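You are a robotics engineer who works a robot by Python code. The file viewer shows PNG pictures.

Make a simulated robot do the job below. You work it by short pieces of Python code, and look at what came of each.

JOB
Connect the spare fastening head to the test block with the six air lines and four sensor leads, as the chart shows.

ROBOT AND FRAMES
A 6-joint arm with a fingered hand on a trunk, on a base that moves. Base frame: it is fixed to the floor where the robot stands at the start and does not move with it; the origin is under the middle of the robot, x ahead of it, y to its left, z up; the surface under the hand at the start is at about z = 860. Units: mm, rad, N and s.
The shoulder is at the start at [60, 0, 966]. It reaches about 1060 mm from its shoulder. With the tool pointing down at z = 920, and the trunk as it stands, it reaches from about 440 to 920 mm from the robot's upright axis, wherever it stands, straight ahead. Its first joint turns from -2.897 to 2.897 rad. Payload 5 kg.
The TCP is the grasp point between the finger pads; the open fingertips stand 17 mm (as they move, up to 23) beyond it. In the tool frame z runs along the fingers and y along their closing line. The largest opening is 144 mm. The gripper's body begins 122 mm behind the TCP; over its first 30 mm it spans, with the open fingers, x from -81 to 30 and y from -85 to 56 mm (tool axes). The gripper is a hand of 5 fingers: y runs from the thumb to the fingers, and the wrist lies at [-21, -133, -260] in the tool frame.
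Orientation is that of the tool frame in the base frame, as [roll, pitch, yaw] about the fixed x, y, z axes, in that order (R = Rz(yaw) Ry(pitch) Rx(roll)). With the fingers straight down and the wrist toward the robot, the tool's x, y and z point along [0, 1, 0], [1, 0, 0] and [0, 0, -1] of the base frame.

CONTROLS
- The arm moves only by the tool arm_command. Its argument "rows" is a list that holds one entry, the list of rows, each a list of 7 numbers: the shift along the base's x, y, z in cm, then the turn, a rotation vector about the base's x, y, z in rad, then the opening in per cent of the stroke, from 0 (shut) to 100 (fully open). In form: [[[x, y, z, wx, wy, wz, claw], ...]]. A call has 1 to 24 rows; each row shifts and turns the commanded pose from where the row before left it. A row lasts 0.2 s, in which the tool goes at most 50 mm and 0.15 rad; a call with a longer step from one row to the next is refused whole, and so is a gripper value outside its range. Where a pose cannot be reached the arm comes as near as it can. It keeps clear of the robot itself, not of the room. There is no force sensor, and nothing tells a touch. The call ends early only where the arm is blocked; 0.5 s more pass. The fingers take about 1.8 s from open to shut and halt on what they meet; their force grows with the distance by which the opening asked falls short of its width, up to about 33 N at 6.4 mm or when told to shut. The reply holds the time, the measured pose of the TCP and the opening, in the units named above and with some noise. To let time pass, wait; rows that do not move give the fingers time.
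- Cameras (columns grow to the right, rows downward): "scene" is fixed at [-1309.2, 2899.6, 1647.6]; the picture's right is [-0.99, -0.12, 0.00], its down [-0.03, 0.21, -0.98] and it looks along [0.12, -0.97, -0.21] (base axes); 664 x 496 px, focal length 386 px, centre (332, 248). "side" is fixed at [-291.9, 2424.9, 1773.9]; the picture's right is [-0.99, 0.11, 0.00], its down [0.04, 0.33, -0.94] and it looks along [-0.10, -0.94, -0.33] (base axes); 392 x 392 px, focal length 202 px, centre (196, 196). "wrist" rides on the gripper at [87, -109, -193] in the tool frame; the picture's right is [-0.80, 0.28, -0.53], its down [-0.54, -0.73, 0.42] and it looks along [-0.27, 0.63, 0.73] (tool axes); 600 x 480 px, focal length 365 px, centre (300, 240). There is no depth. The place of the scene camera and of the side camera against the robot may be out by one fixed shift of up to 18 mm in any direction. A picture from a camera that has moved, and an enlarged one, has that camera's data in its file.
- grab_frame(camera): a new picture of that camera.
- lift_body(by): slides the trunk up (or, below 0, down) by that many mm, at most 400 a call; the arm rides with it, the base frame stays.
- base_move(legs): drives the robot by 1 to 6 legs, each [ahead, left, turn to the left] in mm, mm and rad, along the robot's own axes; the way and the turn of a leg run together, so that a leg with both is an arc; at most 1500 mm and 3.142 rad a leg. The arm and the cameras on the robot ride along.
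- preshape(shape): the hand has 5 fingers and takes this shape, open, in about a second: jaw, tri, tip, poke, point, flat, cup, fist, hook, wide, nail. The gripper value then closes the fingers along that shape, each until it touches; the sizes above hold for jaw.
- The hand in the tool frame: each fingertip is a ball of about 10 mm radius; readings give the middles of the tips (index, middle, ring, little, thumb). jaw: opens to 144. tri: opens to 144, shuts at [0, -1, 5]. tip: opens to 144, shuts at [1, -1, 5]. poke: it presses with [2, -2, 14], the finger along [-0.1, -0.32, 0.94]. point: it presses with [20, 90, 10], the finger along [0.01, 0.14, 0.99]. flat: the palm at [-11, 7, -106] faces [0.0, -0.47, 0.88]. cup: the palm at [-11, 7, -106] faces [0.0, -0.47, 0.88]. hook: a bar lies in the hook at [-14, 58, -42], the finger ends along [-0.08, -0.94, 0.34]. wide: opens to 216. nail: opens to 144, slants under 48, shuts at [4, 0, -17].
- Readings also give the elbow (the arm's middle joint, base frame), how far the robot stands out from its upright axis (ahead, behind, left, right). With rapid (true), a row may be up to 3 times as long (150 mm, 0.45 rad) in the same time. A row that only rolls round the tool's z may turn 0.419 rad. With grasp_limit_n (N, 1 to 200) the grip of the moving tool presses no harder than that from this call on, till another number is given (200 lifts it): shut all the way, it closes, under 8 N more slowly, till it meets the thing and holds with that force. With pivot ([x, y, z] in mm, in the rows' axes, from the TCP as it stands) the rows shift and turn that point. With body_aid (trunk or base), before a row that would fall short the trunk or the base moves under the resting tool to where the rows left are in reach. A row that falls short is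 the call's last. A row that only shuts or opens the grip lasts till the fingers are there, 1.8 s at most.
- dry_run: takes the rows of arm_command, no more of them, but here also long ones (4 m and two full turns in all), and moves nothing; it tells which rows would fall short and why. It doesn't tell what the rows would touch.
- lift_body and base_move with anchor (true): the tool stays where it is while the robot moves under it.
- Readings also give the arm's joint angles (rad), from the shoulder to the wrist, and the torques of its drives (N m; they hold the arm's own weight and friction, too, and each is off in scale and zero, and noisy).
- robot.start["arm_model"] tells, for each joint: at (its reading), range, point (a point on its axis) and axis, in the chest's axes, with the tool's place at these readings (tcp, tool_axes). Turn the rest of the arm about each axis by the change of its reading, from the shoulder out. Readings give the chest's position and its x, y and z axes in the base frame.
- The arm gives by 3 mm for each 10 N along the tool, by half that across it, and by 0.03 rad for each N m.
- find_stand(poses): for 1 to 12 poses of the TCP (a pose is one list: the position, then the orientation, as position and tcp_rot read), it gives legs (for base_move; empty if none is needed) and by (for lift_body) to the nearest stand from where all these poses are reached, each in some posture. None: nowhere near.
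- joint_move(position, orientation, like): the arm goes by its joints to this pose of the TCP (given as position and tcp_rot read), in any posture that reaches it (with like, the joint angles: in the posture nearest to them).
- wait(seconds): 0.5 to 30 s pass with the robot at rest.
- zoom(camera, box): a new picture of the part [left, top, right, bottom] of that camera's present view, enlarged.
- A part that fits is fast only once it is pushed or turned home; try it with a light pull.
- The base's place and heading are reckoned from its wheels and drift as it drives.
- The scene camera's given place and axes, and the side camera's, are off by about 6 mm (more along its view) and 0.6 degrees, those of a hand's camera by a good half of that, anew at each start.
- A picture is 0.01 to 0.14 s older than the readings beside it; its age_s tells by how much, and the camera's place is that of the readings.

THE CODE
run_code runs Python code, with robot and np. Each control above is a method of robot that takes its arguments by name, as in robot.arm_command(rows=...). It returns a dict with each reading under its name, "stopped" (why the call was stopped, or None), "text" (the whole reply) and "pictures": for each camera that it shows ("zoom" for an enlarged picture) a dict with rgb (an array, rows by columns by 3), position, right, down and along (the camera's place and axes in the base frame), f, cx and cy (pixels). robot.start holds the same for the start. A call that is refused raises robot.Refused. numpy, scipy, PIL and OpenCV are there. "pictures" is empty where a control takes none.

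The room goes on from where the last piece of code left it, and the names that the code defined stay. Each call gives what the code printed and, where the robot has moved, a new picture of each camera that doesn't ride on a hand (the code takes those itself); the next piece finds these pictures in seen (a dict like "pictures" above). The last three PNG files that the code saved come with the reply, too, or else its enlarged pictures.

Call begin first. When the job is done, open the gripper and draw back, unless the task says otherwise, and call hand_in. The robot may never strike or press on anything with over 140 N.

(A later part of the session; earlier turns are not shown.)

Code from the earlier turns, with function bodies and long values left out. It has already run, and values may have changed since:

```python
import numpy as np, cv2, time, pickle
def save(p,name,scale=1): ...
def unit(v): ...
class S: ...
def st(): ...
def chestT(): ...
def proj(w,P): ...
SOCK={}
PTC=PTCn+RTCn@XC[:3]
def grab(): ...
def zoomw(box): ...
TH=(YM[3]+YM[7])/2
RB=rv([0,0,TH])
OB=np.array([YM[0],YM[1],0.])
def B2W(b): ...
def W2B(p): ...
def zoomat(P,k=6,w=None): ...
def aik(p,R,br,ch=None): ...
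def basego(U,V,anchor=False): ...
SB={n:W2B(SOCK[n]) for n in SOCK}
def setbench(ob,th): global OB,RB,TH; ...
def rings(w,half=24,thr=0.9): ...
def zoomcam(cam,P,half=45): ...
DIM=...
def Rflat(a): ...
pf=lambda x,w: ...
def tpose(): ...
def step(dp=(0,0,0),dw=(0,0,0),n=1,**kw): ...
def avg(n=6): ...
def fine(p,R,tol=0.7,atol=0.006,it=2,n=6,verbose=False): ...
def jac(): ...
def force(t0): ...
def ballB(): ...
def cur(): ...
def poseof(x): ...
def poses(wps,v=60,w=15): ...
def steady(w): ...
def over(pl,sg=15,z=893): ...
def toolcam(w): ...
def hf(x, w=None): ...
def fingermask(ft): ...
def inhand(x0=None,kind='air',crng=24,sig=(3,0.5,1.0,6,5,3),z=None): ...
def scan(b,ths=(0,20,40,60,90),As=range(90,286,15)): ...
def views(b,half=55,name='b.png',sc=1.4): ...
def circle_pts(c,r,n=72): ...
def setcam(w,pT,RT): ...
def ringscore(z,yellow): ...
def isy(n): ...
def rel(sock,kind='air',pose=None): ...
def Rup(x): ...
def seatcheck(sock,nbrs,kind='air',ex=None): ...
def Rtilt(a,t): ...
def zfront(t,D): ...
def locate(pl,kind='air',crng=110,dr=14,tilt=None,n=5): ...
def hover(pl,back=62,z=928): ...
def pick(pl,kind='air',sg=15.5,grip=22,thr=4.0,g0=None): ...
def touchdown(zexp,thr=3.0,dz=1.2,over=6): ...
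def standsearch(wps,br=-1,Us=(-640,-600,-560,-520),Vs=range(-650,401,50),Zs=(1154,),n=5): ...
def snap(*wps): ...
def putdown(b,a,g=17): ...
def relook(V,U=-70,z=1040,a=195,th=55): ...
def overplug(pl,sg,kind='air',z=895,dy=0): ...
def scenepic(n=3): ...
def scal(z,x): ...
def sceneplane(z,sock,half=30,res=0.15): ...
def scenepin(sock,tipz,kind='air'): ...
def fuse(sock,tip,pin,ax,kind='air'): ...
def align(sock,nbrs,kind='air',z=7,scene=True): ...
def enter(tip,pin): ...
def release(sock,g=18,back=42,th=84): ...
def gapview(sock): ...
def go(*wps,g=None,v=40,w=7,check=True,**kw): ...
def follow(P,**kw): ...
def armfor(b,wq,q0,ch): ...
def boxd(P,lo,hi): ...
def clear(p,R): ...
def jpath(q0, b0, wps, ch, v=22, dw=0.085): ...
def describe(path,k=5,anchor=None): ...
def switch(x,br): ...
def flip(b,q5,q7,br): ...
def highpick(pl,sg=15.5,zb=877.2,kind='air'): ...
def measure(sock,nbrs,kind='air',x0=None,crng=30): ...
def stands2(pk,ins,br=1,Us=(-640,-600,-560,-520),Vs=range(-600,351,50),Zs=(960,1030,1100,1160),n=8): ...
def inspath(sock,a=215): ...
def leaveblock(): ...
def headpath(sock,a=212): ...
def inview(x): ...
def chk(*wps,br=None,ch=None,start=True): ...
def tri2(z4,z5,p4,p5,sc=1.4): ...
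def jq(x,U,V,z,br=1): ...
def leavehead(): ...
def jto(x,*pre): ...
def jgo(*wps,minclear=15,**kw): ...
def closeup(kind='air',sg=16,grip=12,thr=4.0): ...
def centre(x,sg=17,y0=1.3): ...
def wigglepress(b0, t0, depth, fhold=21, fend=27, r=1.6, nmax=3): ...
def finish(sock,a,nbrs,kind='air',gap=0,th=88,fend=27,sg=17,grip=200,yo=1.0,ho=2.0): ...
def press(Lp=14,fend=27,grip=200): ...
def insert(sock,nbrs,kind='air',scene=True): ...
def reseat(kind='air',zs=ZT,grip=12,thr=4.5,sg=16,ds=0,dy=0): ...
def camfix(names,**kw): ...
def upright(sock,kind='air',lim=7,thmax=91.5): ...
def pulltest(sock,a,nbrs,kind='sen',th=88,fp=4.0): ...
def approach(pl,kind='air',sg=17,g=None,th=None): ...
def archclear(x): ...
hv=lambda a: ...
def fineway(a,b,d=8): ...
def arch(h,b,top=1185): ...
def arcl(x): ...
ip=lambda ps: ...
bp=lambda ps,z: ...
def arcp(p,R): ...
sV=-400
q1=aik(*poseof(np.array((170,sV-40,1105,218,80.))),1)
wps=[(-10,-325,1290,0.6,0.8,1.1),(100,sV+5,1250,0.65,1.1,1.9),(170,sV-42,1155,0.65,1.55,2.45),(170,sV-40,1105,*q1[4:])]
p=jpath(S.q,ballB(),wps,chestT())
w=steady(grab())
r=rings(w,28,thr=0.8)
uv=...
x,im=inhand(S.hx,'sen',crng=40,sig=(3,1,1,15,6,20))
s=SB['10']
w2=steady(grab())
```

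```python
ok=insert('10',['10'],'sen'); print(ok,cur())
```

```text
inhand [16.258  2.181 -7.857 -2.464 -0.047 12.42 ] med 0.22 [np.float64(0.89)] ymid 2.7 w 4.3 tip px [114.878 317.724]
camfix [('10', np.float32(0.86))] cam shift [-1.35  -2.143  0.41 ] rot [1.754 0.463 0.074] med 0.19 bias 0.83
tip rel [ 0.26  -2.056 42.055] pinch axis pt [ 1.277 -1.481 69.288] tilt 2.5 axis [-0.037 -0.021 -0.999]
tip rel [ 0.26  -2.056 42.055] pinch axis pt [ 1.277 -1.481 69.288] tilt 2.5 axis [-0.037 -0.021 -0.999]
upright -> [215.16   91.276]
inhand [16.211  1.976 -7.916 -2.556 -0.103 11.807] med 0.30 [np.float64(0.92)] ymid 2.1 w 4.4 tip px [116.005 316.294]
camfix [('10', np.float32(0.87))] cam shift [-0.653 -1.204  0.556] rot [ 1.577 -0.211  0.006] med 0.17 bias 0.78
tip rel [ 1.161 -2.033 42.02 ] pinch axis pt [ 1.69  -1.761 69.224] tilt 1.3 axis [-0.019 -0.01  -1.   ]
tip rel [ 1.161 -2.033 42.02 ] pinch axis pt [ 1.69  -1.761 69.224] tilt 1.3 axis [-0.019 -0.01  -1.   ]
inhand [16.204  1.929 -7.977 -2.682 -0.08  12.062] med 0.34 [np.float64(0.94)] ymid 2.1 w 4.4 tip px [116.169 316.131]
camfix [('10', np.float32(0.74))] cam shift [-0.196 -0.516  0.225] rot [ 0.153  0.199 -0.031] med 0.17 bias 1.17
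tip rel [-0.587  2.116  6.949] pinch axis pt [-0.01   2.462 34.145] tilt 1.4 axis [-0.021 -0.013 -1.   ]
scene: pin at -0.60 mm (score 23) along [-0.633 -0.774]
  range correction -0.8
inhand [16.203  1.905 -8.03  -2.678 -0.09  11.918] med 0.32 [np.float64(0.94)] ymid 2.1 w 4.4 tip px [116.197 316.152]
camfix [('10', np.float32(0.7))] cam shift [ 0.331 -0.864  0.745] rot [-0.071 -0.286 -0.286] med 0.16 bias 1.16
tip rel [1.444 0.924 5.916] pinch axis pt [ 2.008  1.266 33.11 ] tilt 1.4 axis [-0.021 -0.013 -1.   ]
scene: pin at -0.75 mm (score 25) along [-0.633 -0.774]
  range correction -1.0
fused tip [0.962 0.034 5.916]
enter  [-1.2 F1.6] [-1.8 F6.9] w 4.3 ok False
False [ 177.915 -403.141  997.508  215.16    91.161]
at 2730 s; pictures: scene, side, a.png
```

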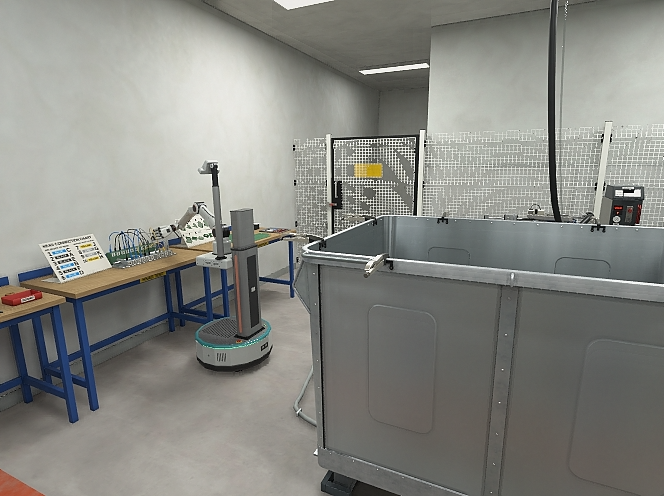

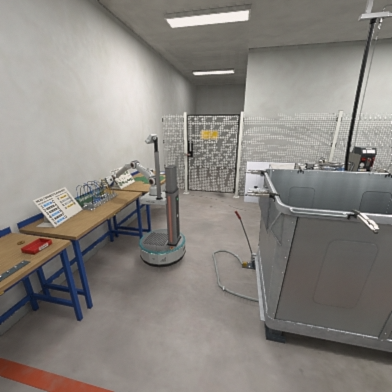

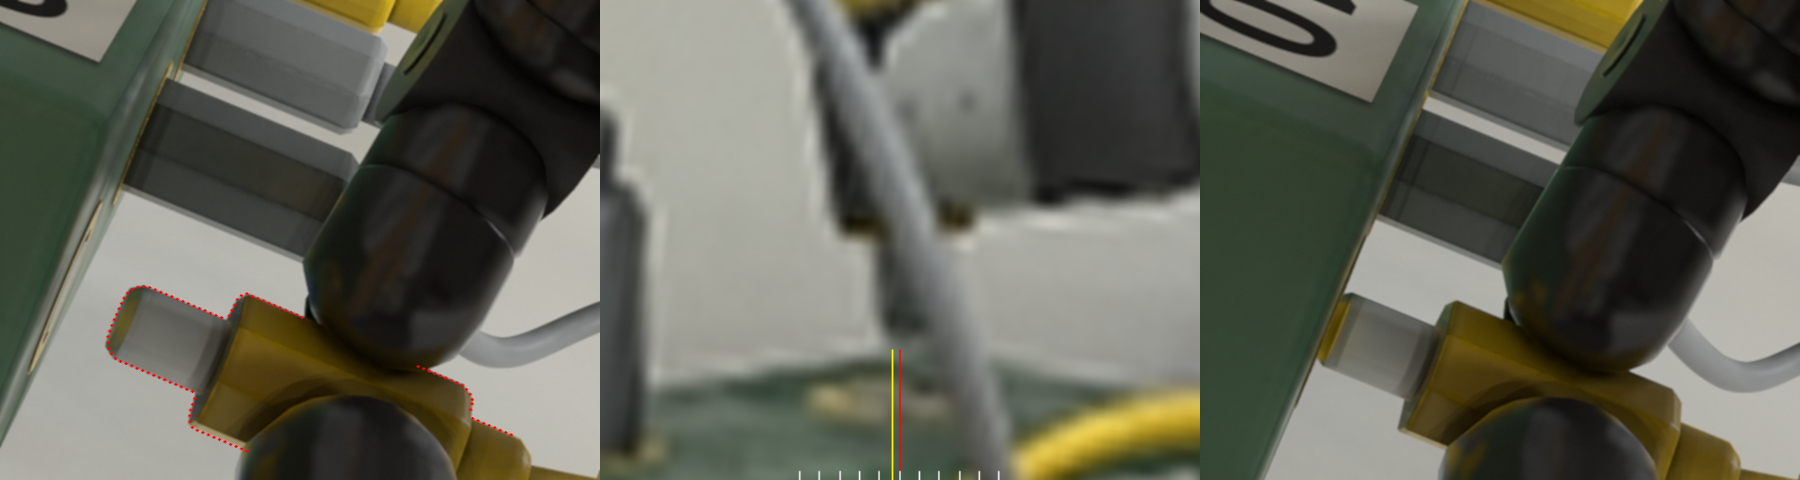

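```python
def pinviews(sock):
    a=[]
    for cam,half in (('scene',4),('side',3)):
        zs=[zoomcam(cam,SOCK[sock]+[0,0,10],half*3) for k in range(4)]; z=dict(zs[0]); im=np.mean([q['rgb'].astype(np.float32) for q in zs],0).astype(np.uint8); h,w_=im.shape[:2]
        uv=proj(z,SOCK[sock]+[0,0,10])[0]; s_=w_//6; x0=int(np.clip(uv[0]-s_,0,w_-2*s_)); y0=int(np.clip(uv[1]-s_,0,h-2*s_))
        a.append(cv2.resize(im[y0:y0+2*s_,x0:x0+2*s_],(700,700),interpolation=cv2.INTER_CUBIC))
    return np.hstack(a)
tip,pin,ax,im=measure('10',['10'],'sen'); rr=RB.T@(SOCK['10']-(S.p+S.R@PTC)); rr[2]=0; rr=unit(rr); print(rr)
tip=tip-2.9*rr; print('tip with usual range correction',tip)
step(RB@np.array([-tip[0],-tip[1],4.5-tip[2]]),n=2); tip,pin,ax,im=measure('10',['10'],'sen'); tip=tip-2.9*rr; pin=pin-2.9*0.6*rr; print(tip)
save(pinviews('10'),'b.png'); save(im,'a.png')
```

```text
inhand [15.957  2.229 -8.245 -2.245 -0.07  12.269] med 0.23 [np.float64(0.9)] ymid 2.1 w 4.3 tip px [116.839 320.962]
camfix [('10', np.float32(0.77))] cam shift [-0.79  -0.124  0.413] rot [-1.645  1.331  0.262] med 0.36 bias 0.94
tip rel [ 0.257 -0.376  9.177] pinch axis pt [ 0.736 -0.088 36.128] tilt 1.2 axis [-0.018 -0.011 -1.   ]
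[0.473 0.881 0.   ]
tip with usual range correction [-1.116 -2.93   9.177]
inhand [15.955  2.224 -8.246 -2.305 -0.054 12.199] med 0.21 [np.float64(0.88)] ymid 2.1 w 4.3 tip px [116.875 320.913]
camfix [('10', np.float32(0.59))] cam shift [-0.024 -0.074  0.987] rot [-0.538 -0.602 -0.006] med 0.20 bias 1.17
tip rel [1.541 3.874 4.551] pinch axis pt [ 1.998  4.14  31.501] tilt 1.1 axis [-0.017 -0.01  -1.   ]
[0.168 1.319 4.551]
at 2733 s; pictures: scene, side, b.png, a.png
```

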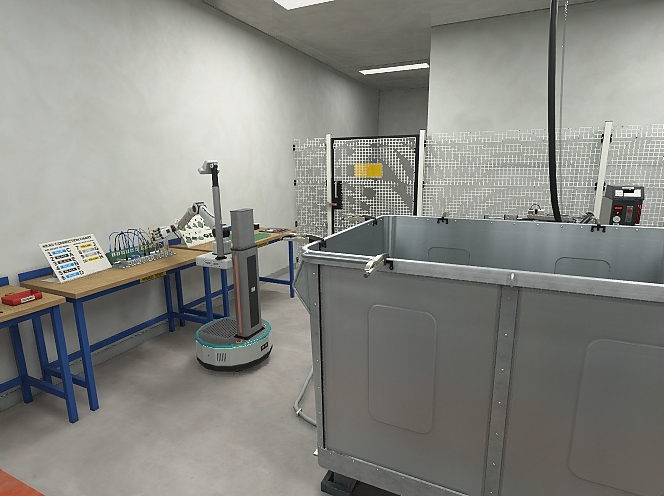

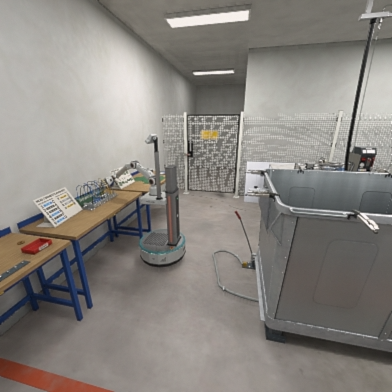

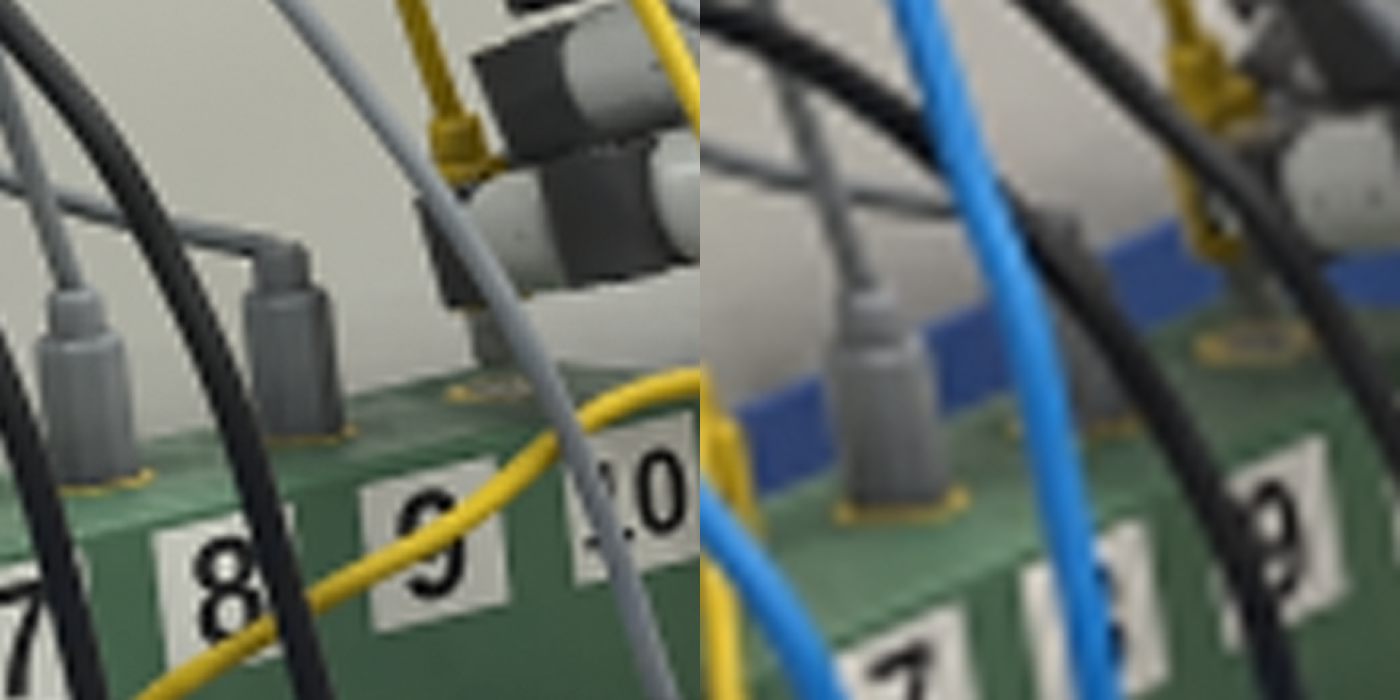

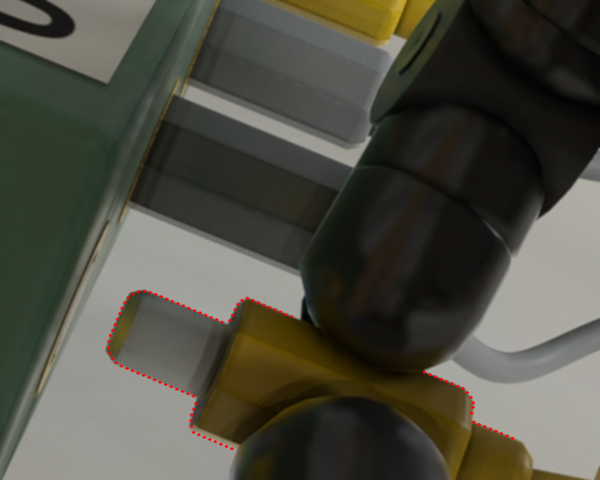

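```python
ok,im2=enter(tip,pin); save(im2,'a.png')
if ok:
    i1=press(DIM['sen']['Lp']); i2=release('10',20); save(np.hstack([i1,i2,gapview('10')]),'c.png')
print(ok,cur())
```

```text
enter  [-1.3 F2.5] [-2.5 F2.7] [-3.7 F4.3] [-5.5 F4.5] [-6.0 F6.8] w 4.1 ok True
wiggle  [-7.1 F9] [-7.4 F11] [-8.6 F15] [-11.2 F12] [-12.0 F13] [-12.3 F19] [-12.4 F22] W (-12.3 -3,1,22) (-12.3 -5,-2,22) (-13.2 -10,1,21) (-14.0 -7,4,20) (-14.0 -8,2,20) [-14.1 F21] [-14.2 F25] [-14.6 F28]
w 2.6
True [ 155.307 -443.458  980.715  214.868   84.23 ]
at 2764 s; pictures: scene, side, a.png, c.png
```

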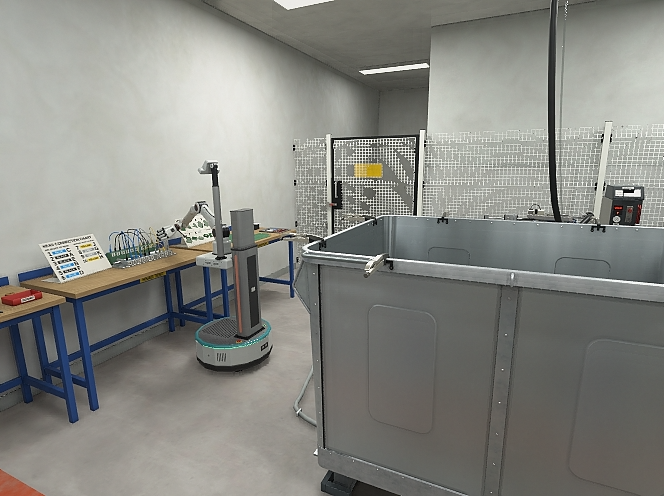

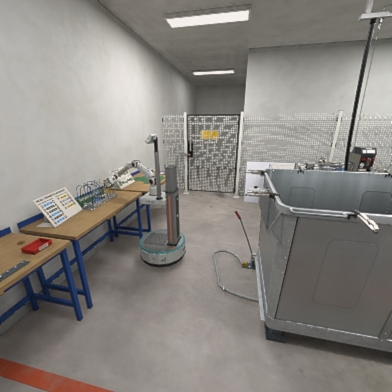

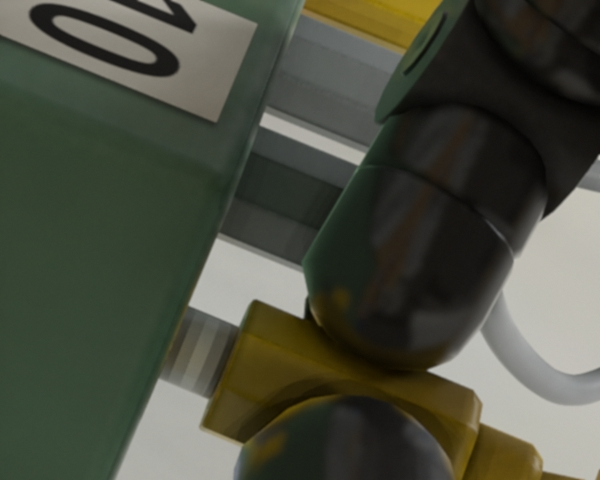

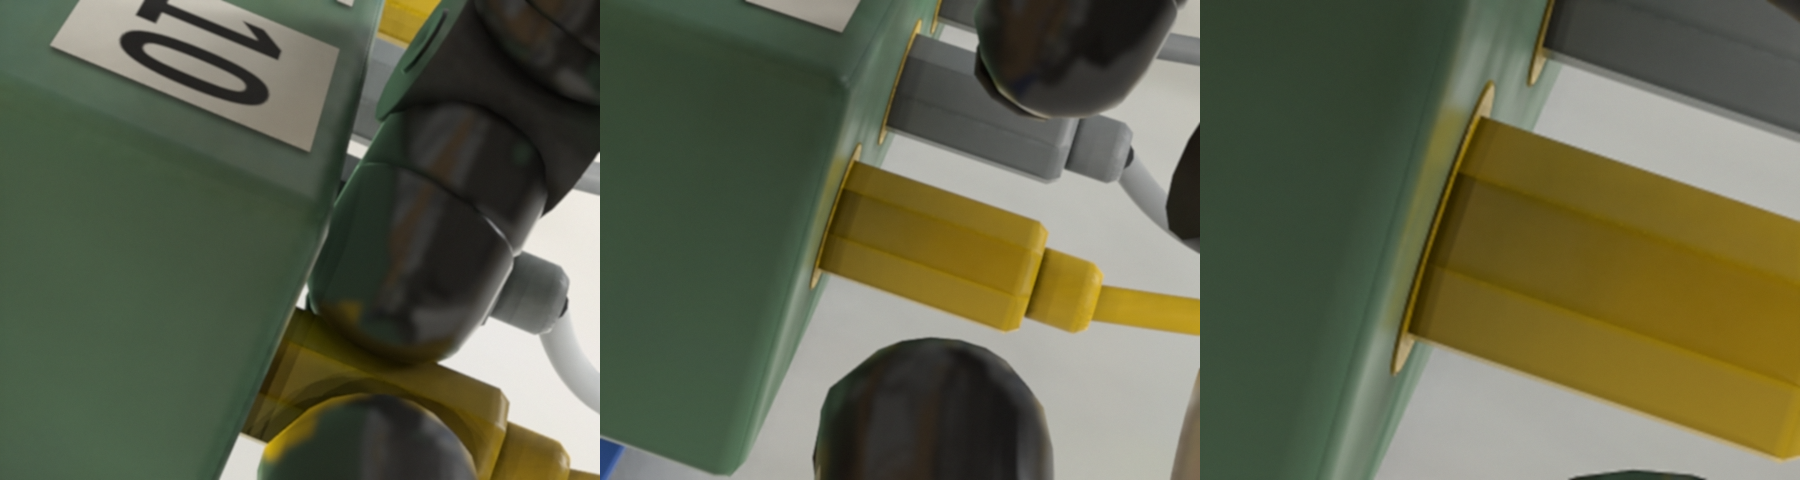

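```python
leaveblock(); avg(1); w=steady(grab()); save(w['rgb'],'a.png',1.6); z4,z5=views((60,-220,1000),half=42); print(cur(),S.q)
for bs in [(-850,-330),(-900,-330)]:
  for a in (180,165,150):
    print(bs,a,[jq((-130,V,990,a,85),*bs,1104) for V in (-60,-200,-340)])
p,R=poseof(np.array((-130,-200,990,165,85.))); print(W2B(p+R@PTC),{k:round(v) for k,v in clear(p,R).items()},arcp(p,R))
```

```text
[ 105.899 -592.84  1139.747  215.049   69.848] [0.517 0.922 0.    0.677 0.14  2.33  2.55 ]
(-850, -330) 180 [(array([-0.3 ,  0.43,  2.03,  2.28,  0.73,  2.08]), np.float64(0.53)), (array([0.01, 0.39, 2.1 , 1.87, 0.92, 2.19]), np.float64(0.47)), (array([0.31, 0.43, 2.03, 1.5 , 1.11, 2.25]), np.float64(0.54))]
(-850, -330) 165 [(array([-0.43,  0.42,  2.05,  2.98,  0.64,  1.68]), np.float64(-0.12)), (array([-0.13,  0.34,  2.17,  2.47,  0.75,  1.94]), np.float64(0.39)), (array([0.2 , 0.35, 2.16, 1.98, 0.89, 2.13]), np.float64(0.41))]
(-850, -330) 150 [(array([-0.56,  0.46,  1.98, -2.65,  0.71,  1.22]), np.float64(0.22)), (array([-0.28,  0.35,  2.17, -3.13,  0.7 ,  1.55]), np.float64(-0.27)), (array([0.05, 0.31, 2.22, 2.6 , 0.74, 1.86]), np.float64(0.26))]
(-900, -330) 180 [(array([-0.27,  0.53,  1.87,  2.19,  0.69,  2.19]), np.float64(0.67)), (array([0.01, 0.49, 1.93, 1.83, 0.88, 2.28]), np.float64(0.63)), (array([0.28, 0.53, 1.86, 1.48, 1.07, 2.34]), np.float64(0.66))]
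(-900, -330) 165 [(array([-0.39,  0.52,  1.89,  2.92,  0.57,  1.75]), np.float64(-0.06)), (array([-0.12,  0.44,  2.01,  2.42,  0.69,  2.02]), np.float64(0.44)), (array([0.18, 0.45, 2.  , 1.97, 0.83, 2.21]), np.float64(0.57))]
(-900, -330) 150 [(array([-0.51,  0.55,  1.83, -2.64,  0.63,  1.22]), np.float64(0.22)), (array([-0.25,  0.44,  2.01,  3.13,  0.63,  1.58]), np.float64(-0.27)), (array([0.04, 0.41, 2.06, 2.6 , 0.68, 1.91]), np.float64(0.27))]
[-350.242 -249.298  987.779] {'chart': 328, 'block': 276, 'head': 117, 'table': 117, 'wall': 447} 114
at 2767 s; pictures: scene, side, a.png, b.png
```

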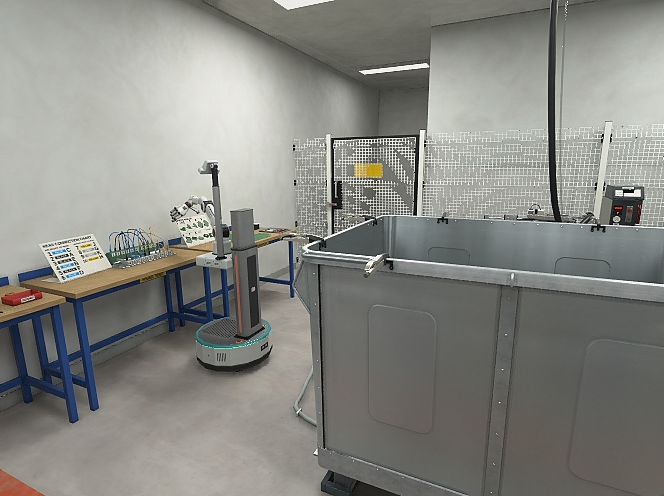

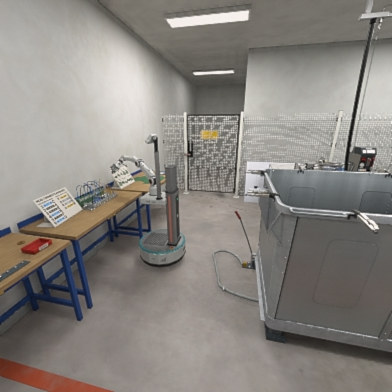

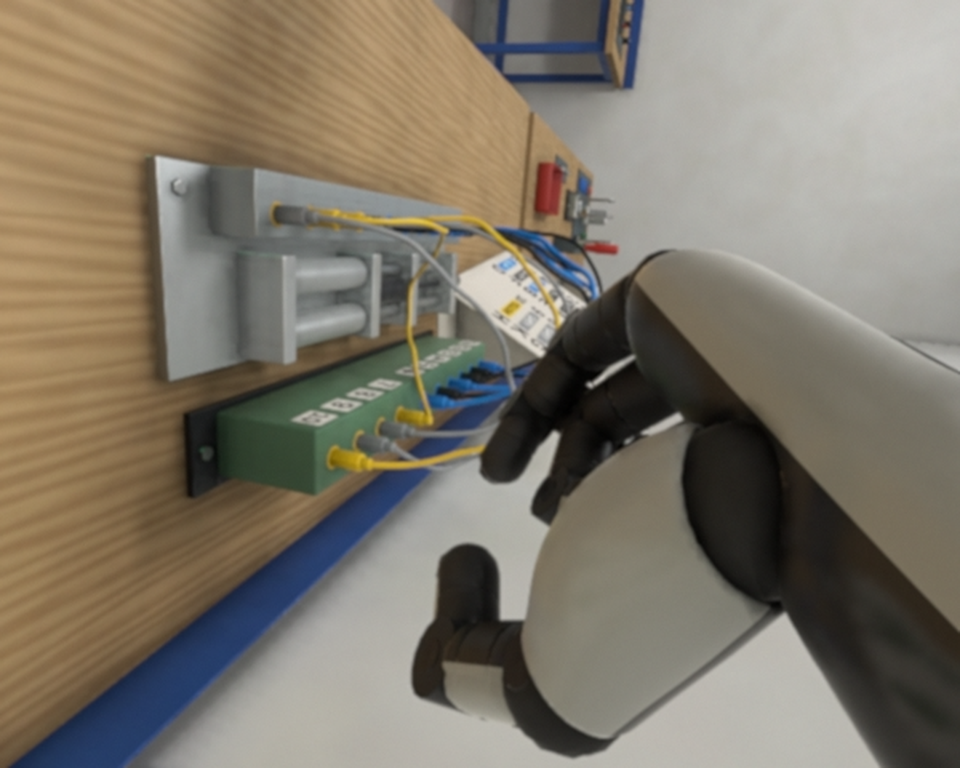

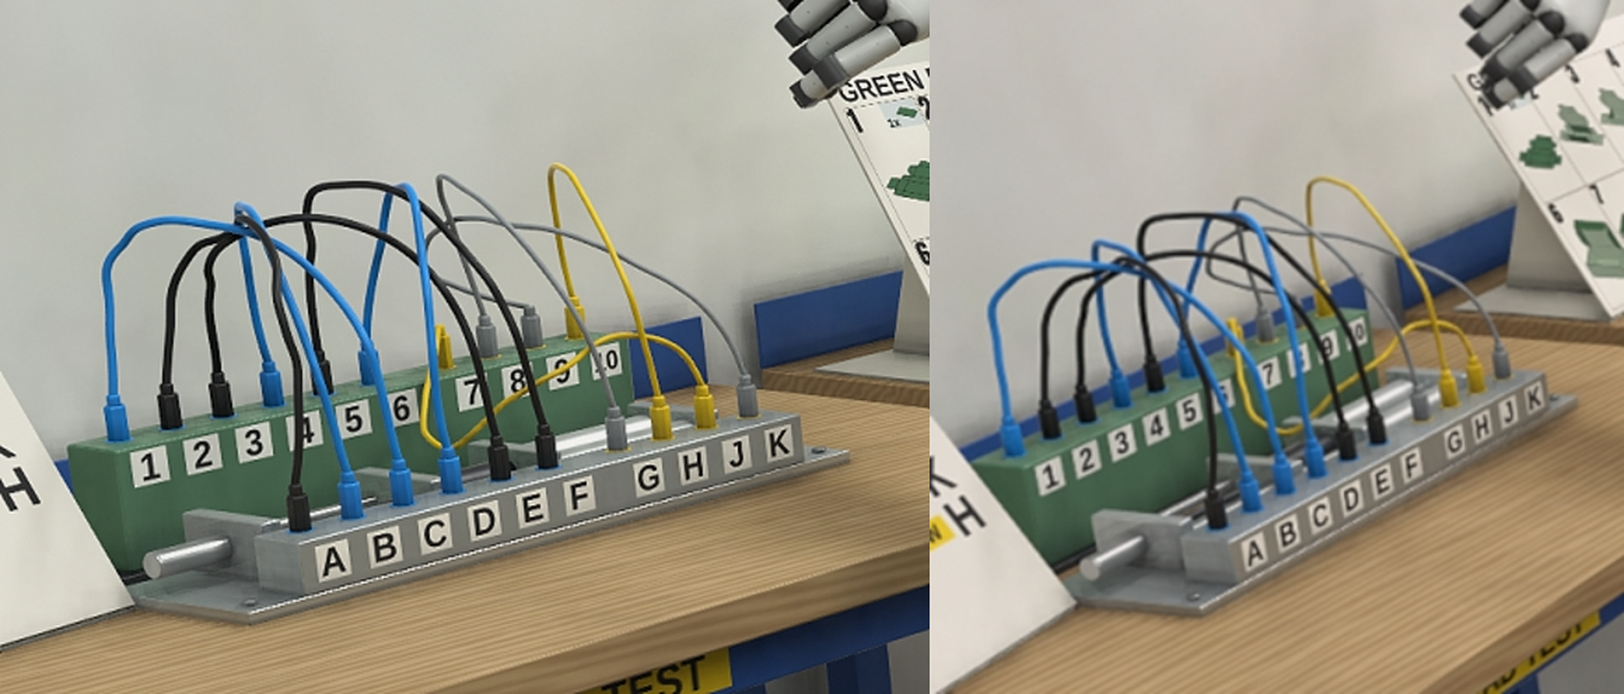

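```python
chk((0,-590,1130,210,72),(-90,-560,1110,205,75)); go((0,-590,1130,210,72),(-90,-560,1110,205,75),v=30)
basego(-850,-330); avg(2); print(cur(),S.q)
W=[(-200,-380,1050,190,80),(-130,-310,1000,178,85)]; chk(*W); go(*W,v=25); avg(2)
def upshot(P,k=6,w=None,size=300,crop=330):
    z=zoomat(P,k,w); im=steady(z)['rgb'].astype(np.uint8); uv=proj(z,P)[0]; up=proj(z,P+[0,0,10])[0]-uv; ang=np.degrees(np.arctan2(up[0],-up[1])); sc=(10*6.0)/np.linalg.norm(up)
    M=cv2.getRotationMatrix2D((float(uv[0]),float(uv[1])),float(ang),float(sc)); M[:,2]+=np.array([size/2,size*0.6])-uv
    return cv2.warpAffine(im,M,(size,size),flags=cv2.INTER_CUBIC)
def inspect_(names):
    w=steady(grab()); out=[]
    for n in names:
        im=upshot(SOCK[n]+[0,0,8],6,w); cv2.putText(im,n,(6,28),0,1,(255,0,0),2); out.append(im)
    return np.hstack(out),w
i1,w=inspect_(['G','H','J','K']); i2,w=inspect_(['7','8','9','10']); save(np.vstack([i1,i2]),'b.png',1.4); save(w['rgb'],'a.png',1.5)
```

```text
margin 0.27 clear 229
   (0, -590, 1130, 210, 72) [0.61 0.5  1.41 0.28 2.06 2.43]
   (-90, -560, 1110, 205, 75) [0.69 0.22 1.87 0.4  1.9  2.33]
base (array([-851.844, -330.803]), np.float64(0.001620495879301409))
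[-301.547 -438.461 1110.24   205.366   75.09 ] [0.686 0.216 0.    1.878 0.403 1.904 2.33 ]
margin 0.5 clear 127
   (-200, -380, 1050, 190, 80) [0.48 0.29 2.   0.99 1.36 2.46]
   (-130, -310, 1000, 178, 85) [0.23 0.39 2.07 1.62 1.03 2.26]
at 2775 s; pictures: scene, side, b.png, a.png
```

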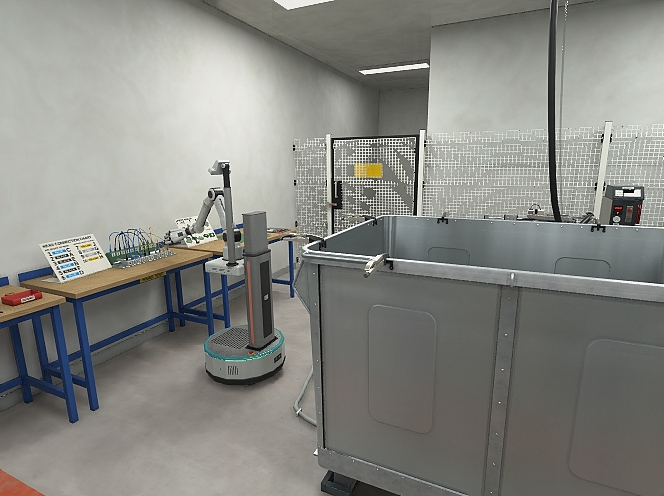

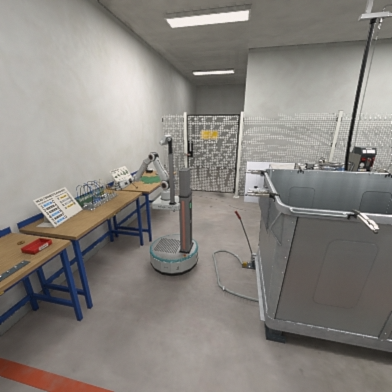

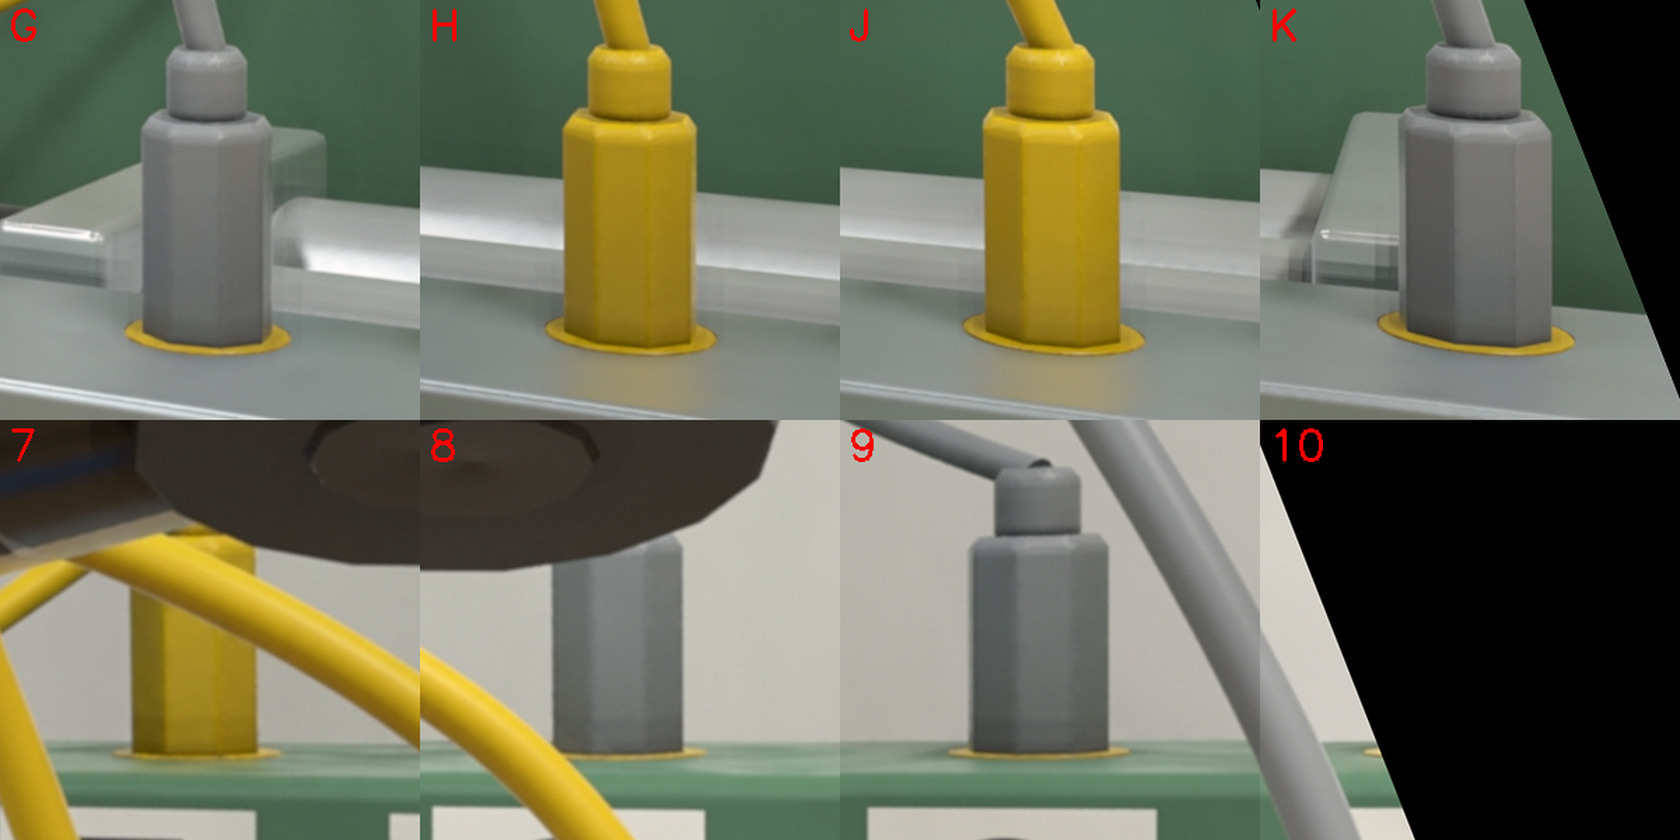

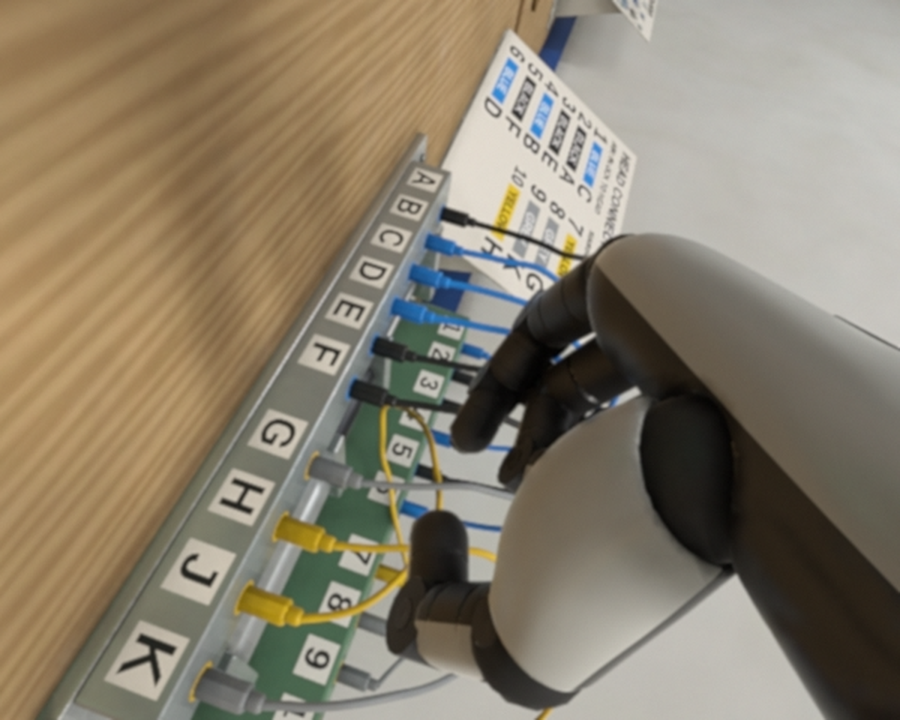

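```python
W=[(-130,-110,1030,182,85)]; chk(*W); go(*W,v=25); avg(2)
i1,w=inspect_(list('ABCDEF')); i2,w=inspect_(list('123456')); save(np.vstack([i1,i2]),'b.png',1.05); save(w['rgb'],'a.png',1.5)
go((-130,-380,1040,176,85),v=30); avg(2); i3,w=inspect_(['7','8','9','10']); save(i3,'c.png',1.4)
```

```text
margin 0.47 clear 132
   (-130, -110, 1030, 182, 85) [-0.17  0.34  2.05  1.98  0.76  2.29]
at 2781 s; pictures: scene, side, b.png, a.png, c.png
```

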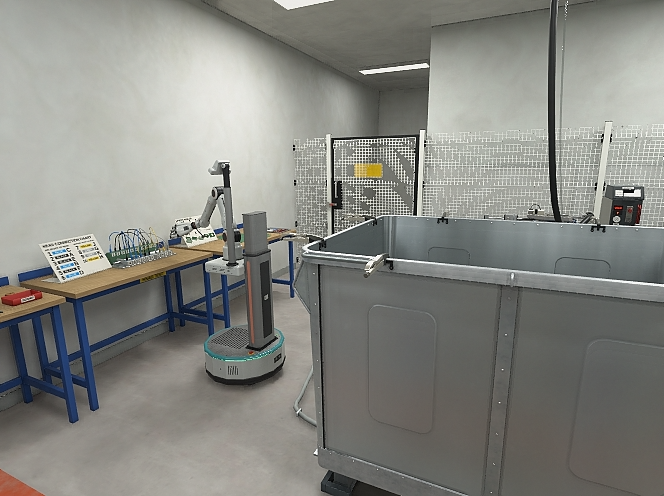

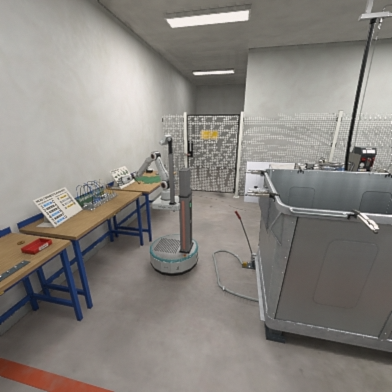

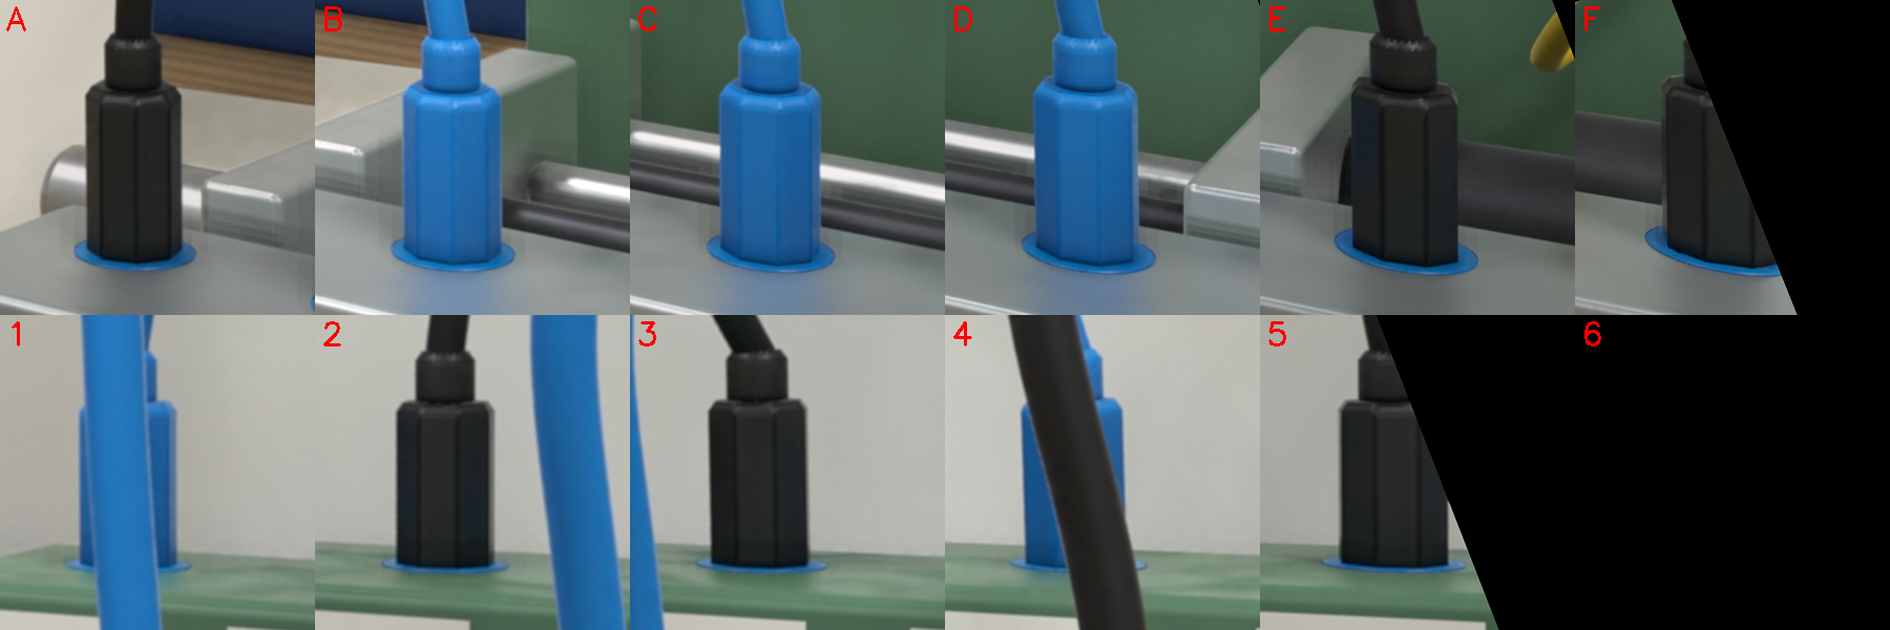

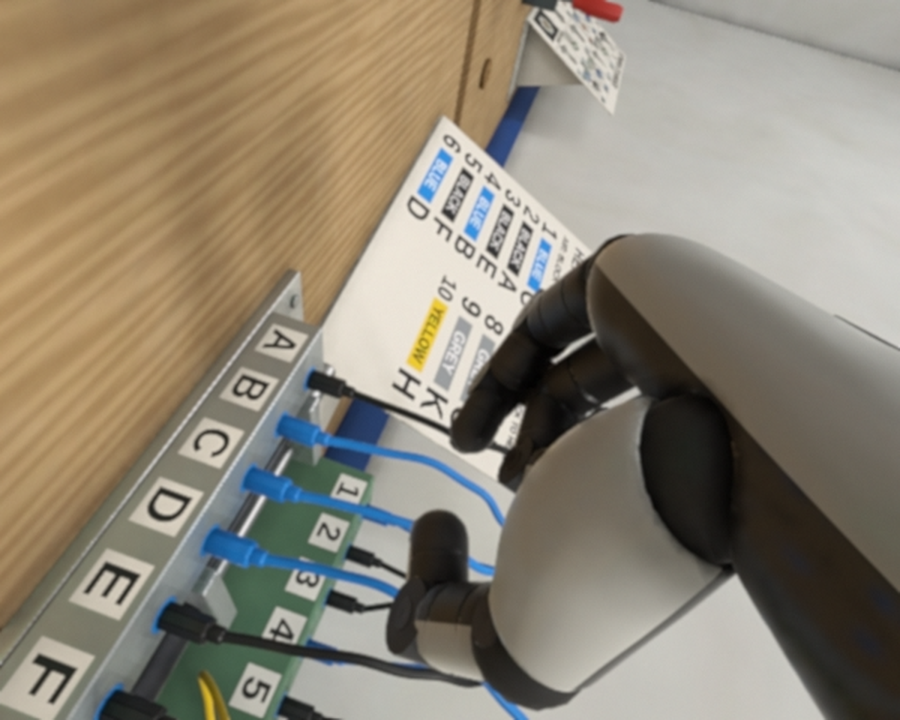

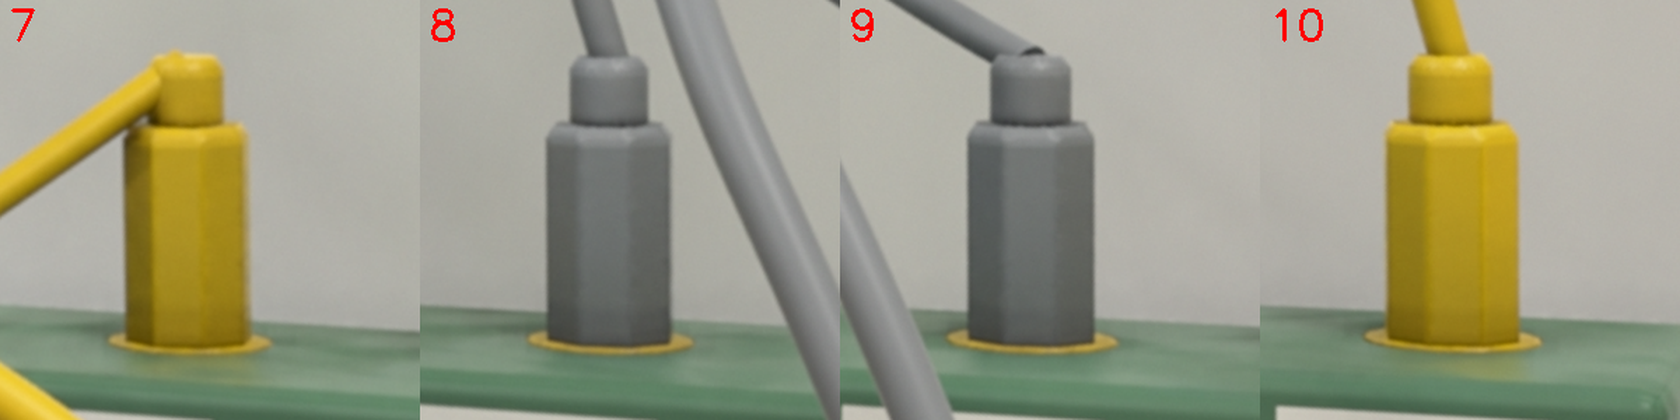

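```python
go((-130,-235,1040,178,85),v=30); avg(2); i3,w=inspect_(['F','4','5','6']); save(i3,'c.png',1.4)
x=(-120,-260,1330,75,0); q=aik(*poseof(np.array(x,float)),1); print(q)
wps=[(-200,-260,1180,1.0,0.9,0.9),(-160,-300,1300,0.6,0.9,-0.3)]
p=jpath(S.q,ballB(),wps,chestT()); describe(p,6); print(min(q[1] for q,_,_ in p))
jgo(*wps); avg(2); w=steady(grab()); save(w['rgb'],'a.png',2); print(cur())
```

```text
[ 0.002  0.226  0.     1.175 -0.207  1.208  0.023]
[-134. -238. 1046.] pin [-0.02 -0.1  -1.  ] y [-0.01  1.   -0.09] q [0.08 0.26 2.11 1.72 0.88 2.25] head 161 
[-159. -246. 1096.] pin [ 0.42 -0.53 -0.74] y [-0.18  0.75 -0.64] q [0.12 0.13 2.16 1.45 0.89 1.75] table 186 
[-183. -255. 1146.] pin [ 0.8  -0.57 -0.18] y [-0.04  0.25 -0.97] q [0.18 0.02 2.16 1.18 0.89 1.24] table 211 
[-195. -265. 1196.] pin [ 0.9  -0.21  0.37] y [ 0.32 -0.24 -0.92] q [ 0.23 -0.05  2.09  0.95  0.9   0.74] table 249 
[-179. -281. 1244.] pin [0.71 0.31 0.63] y [ 0.69 -0.46 -0.56] q [ 0.26 -0.02  1.91  0.79  0.9   0.26] table 306 
[-163. -297. 1292.] pin [0.34 0.8  0.49] y [ 0.93 -0.36 -0.06] q [ 0.25  0.01  1.71  0.63  0.9  -0.22] head 366 
[-160. -300. 1300.] pin [0.28 0.86 0.43] y [ 0.95 -0.31  0.02] q [ 0.24  0.01  1.68  0.6   0.9  -0.3 ] head 380 
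-0.05072811460666689
[-158.925 -299.052 1302.048   71.51   -25.16 ]
at 2791 s; pictures: scene, side, c.png, a.png
```

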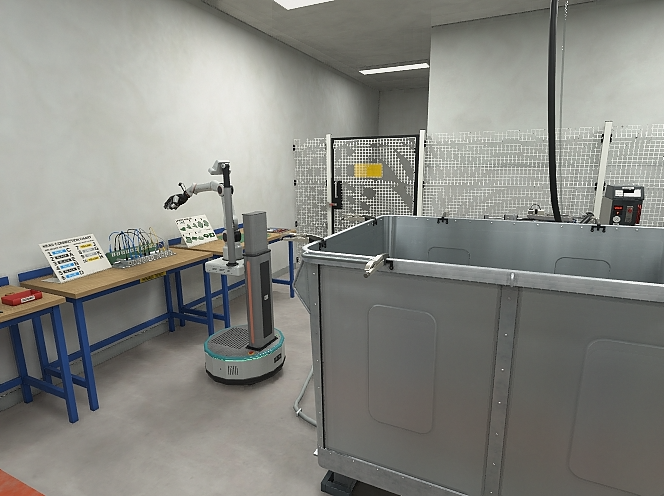

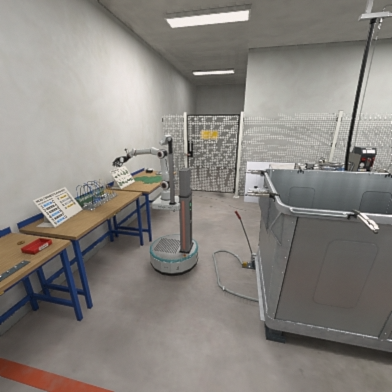

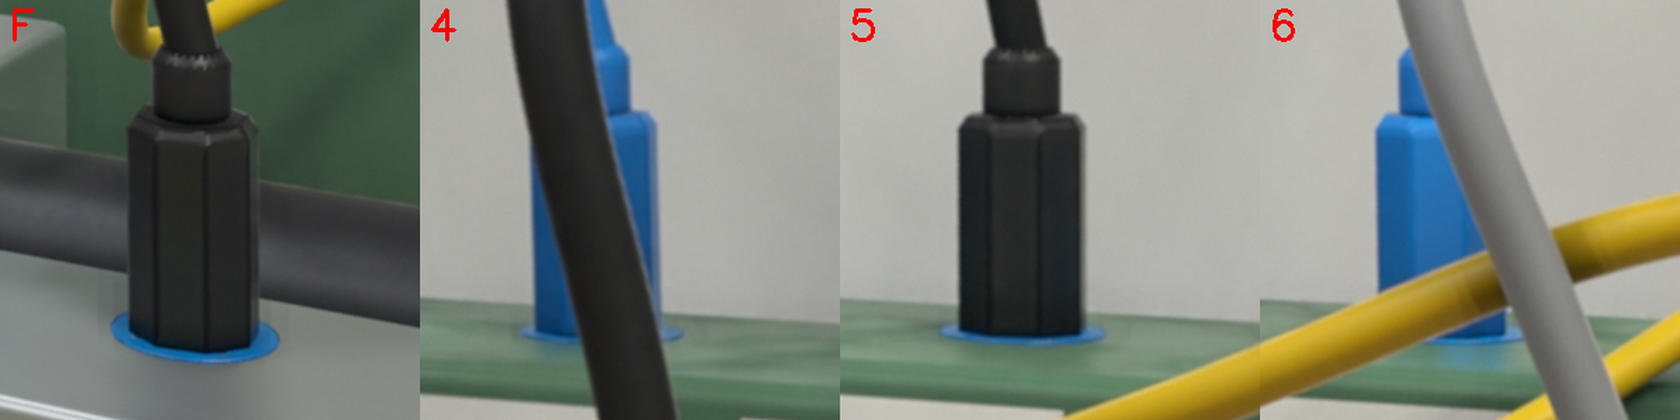

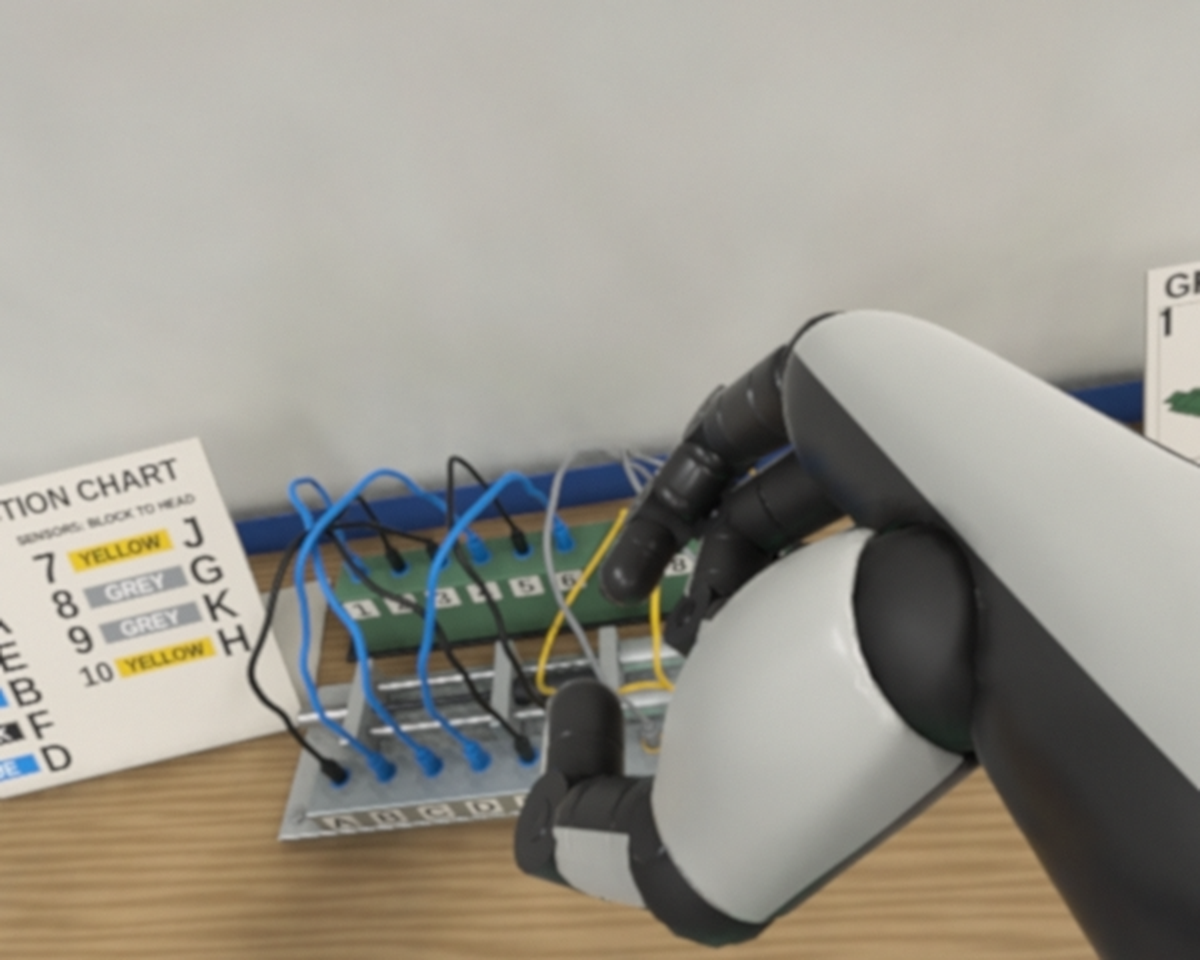

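```python
z=steady(zoomw([100,200,350,420])); save(z['rgb'],'a.png',2)
W=[(-60,-520,1330,80,-8)]; chk(*W); go(*W,v=30); avg(2); w=steady(grab()); uv=proj(w,B2W([90,-200,1000]))[0]; print(uv)
z=steady(zoomat(B2W([90,-200,1000]),2,w)); save(z['rgb'],'b.png',2)
```

```text
margin -1 clear 326
   (-60, -520, 1330, 80, -8) None
Traceback (most recent call last):
  File "code258", line 2, in <module>
    W=[(-60,-520,1330,80,-8)]; chk(*W); go(*W,v=30); avg(2); w=steady(grab()); uv=proj(w,B2W([90,-200,1000]))[0]; print(uv)
                                        ~~^^^^^^^^^
  File "code71", line 10, in go
    assert m>-0.05 and min(margin(q) for q in Q)>0.02 and np.abs(Q[0]-S.q).max()<1,('path',m,None if Q is None else Q[:,JI])
           ^^^^^^^^^^^^^^^^^^^^^^^^^^^^^^^^^^^^^^^^^^^^^^^^^^^^^^^^^^^^^^^^^^^^^^^
AssertionError: ('path', -1, None)
at 2791 s; pictures: a.png
```

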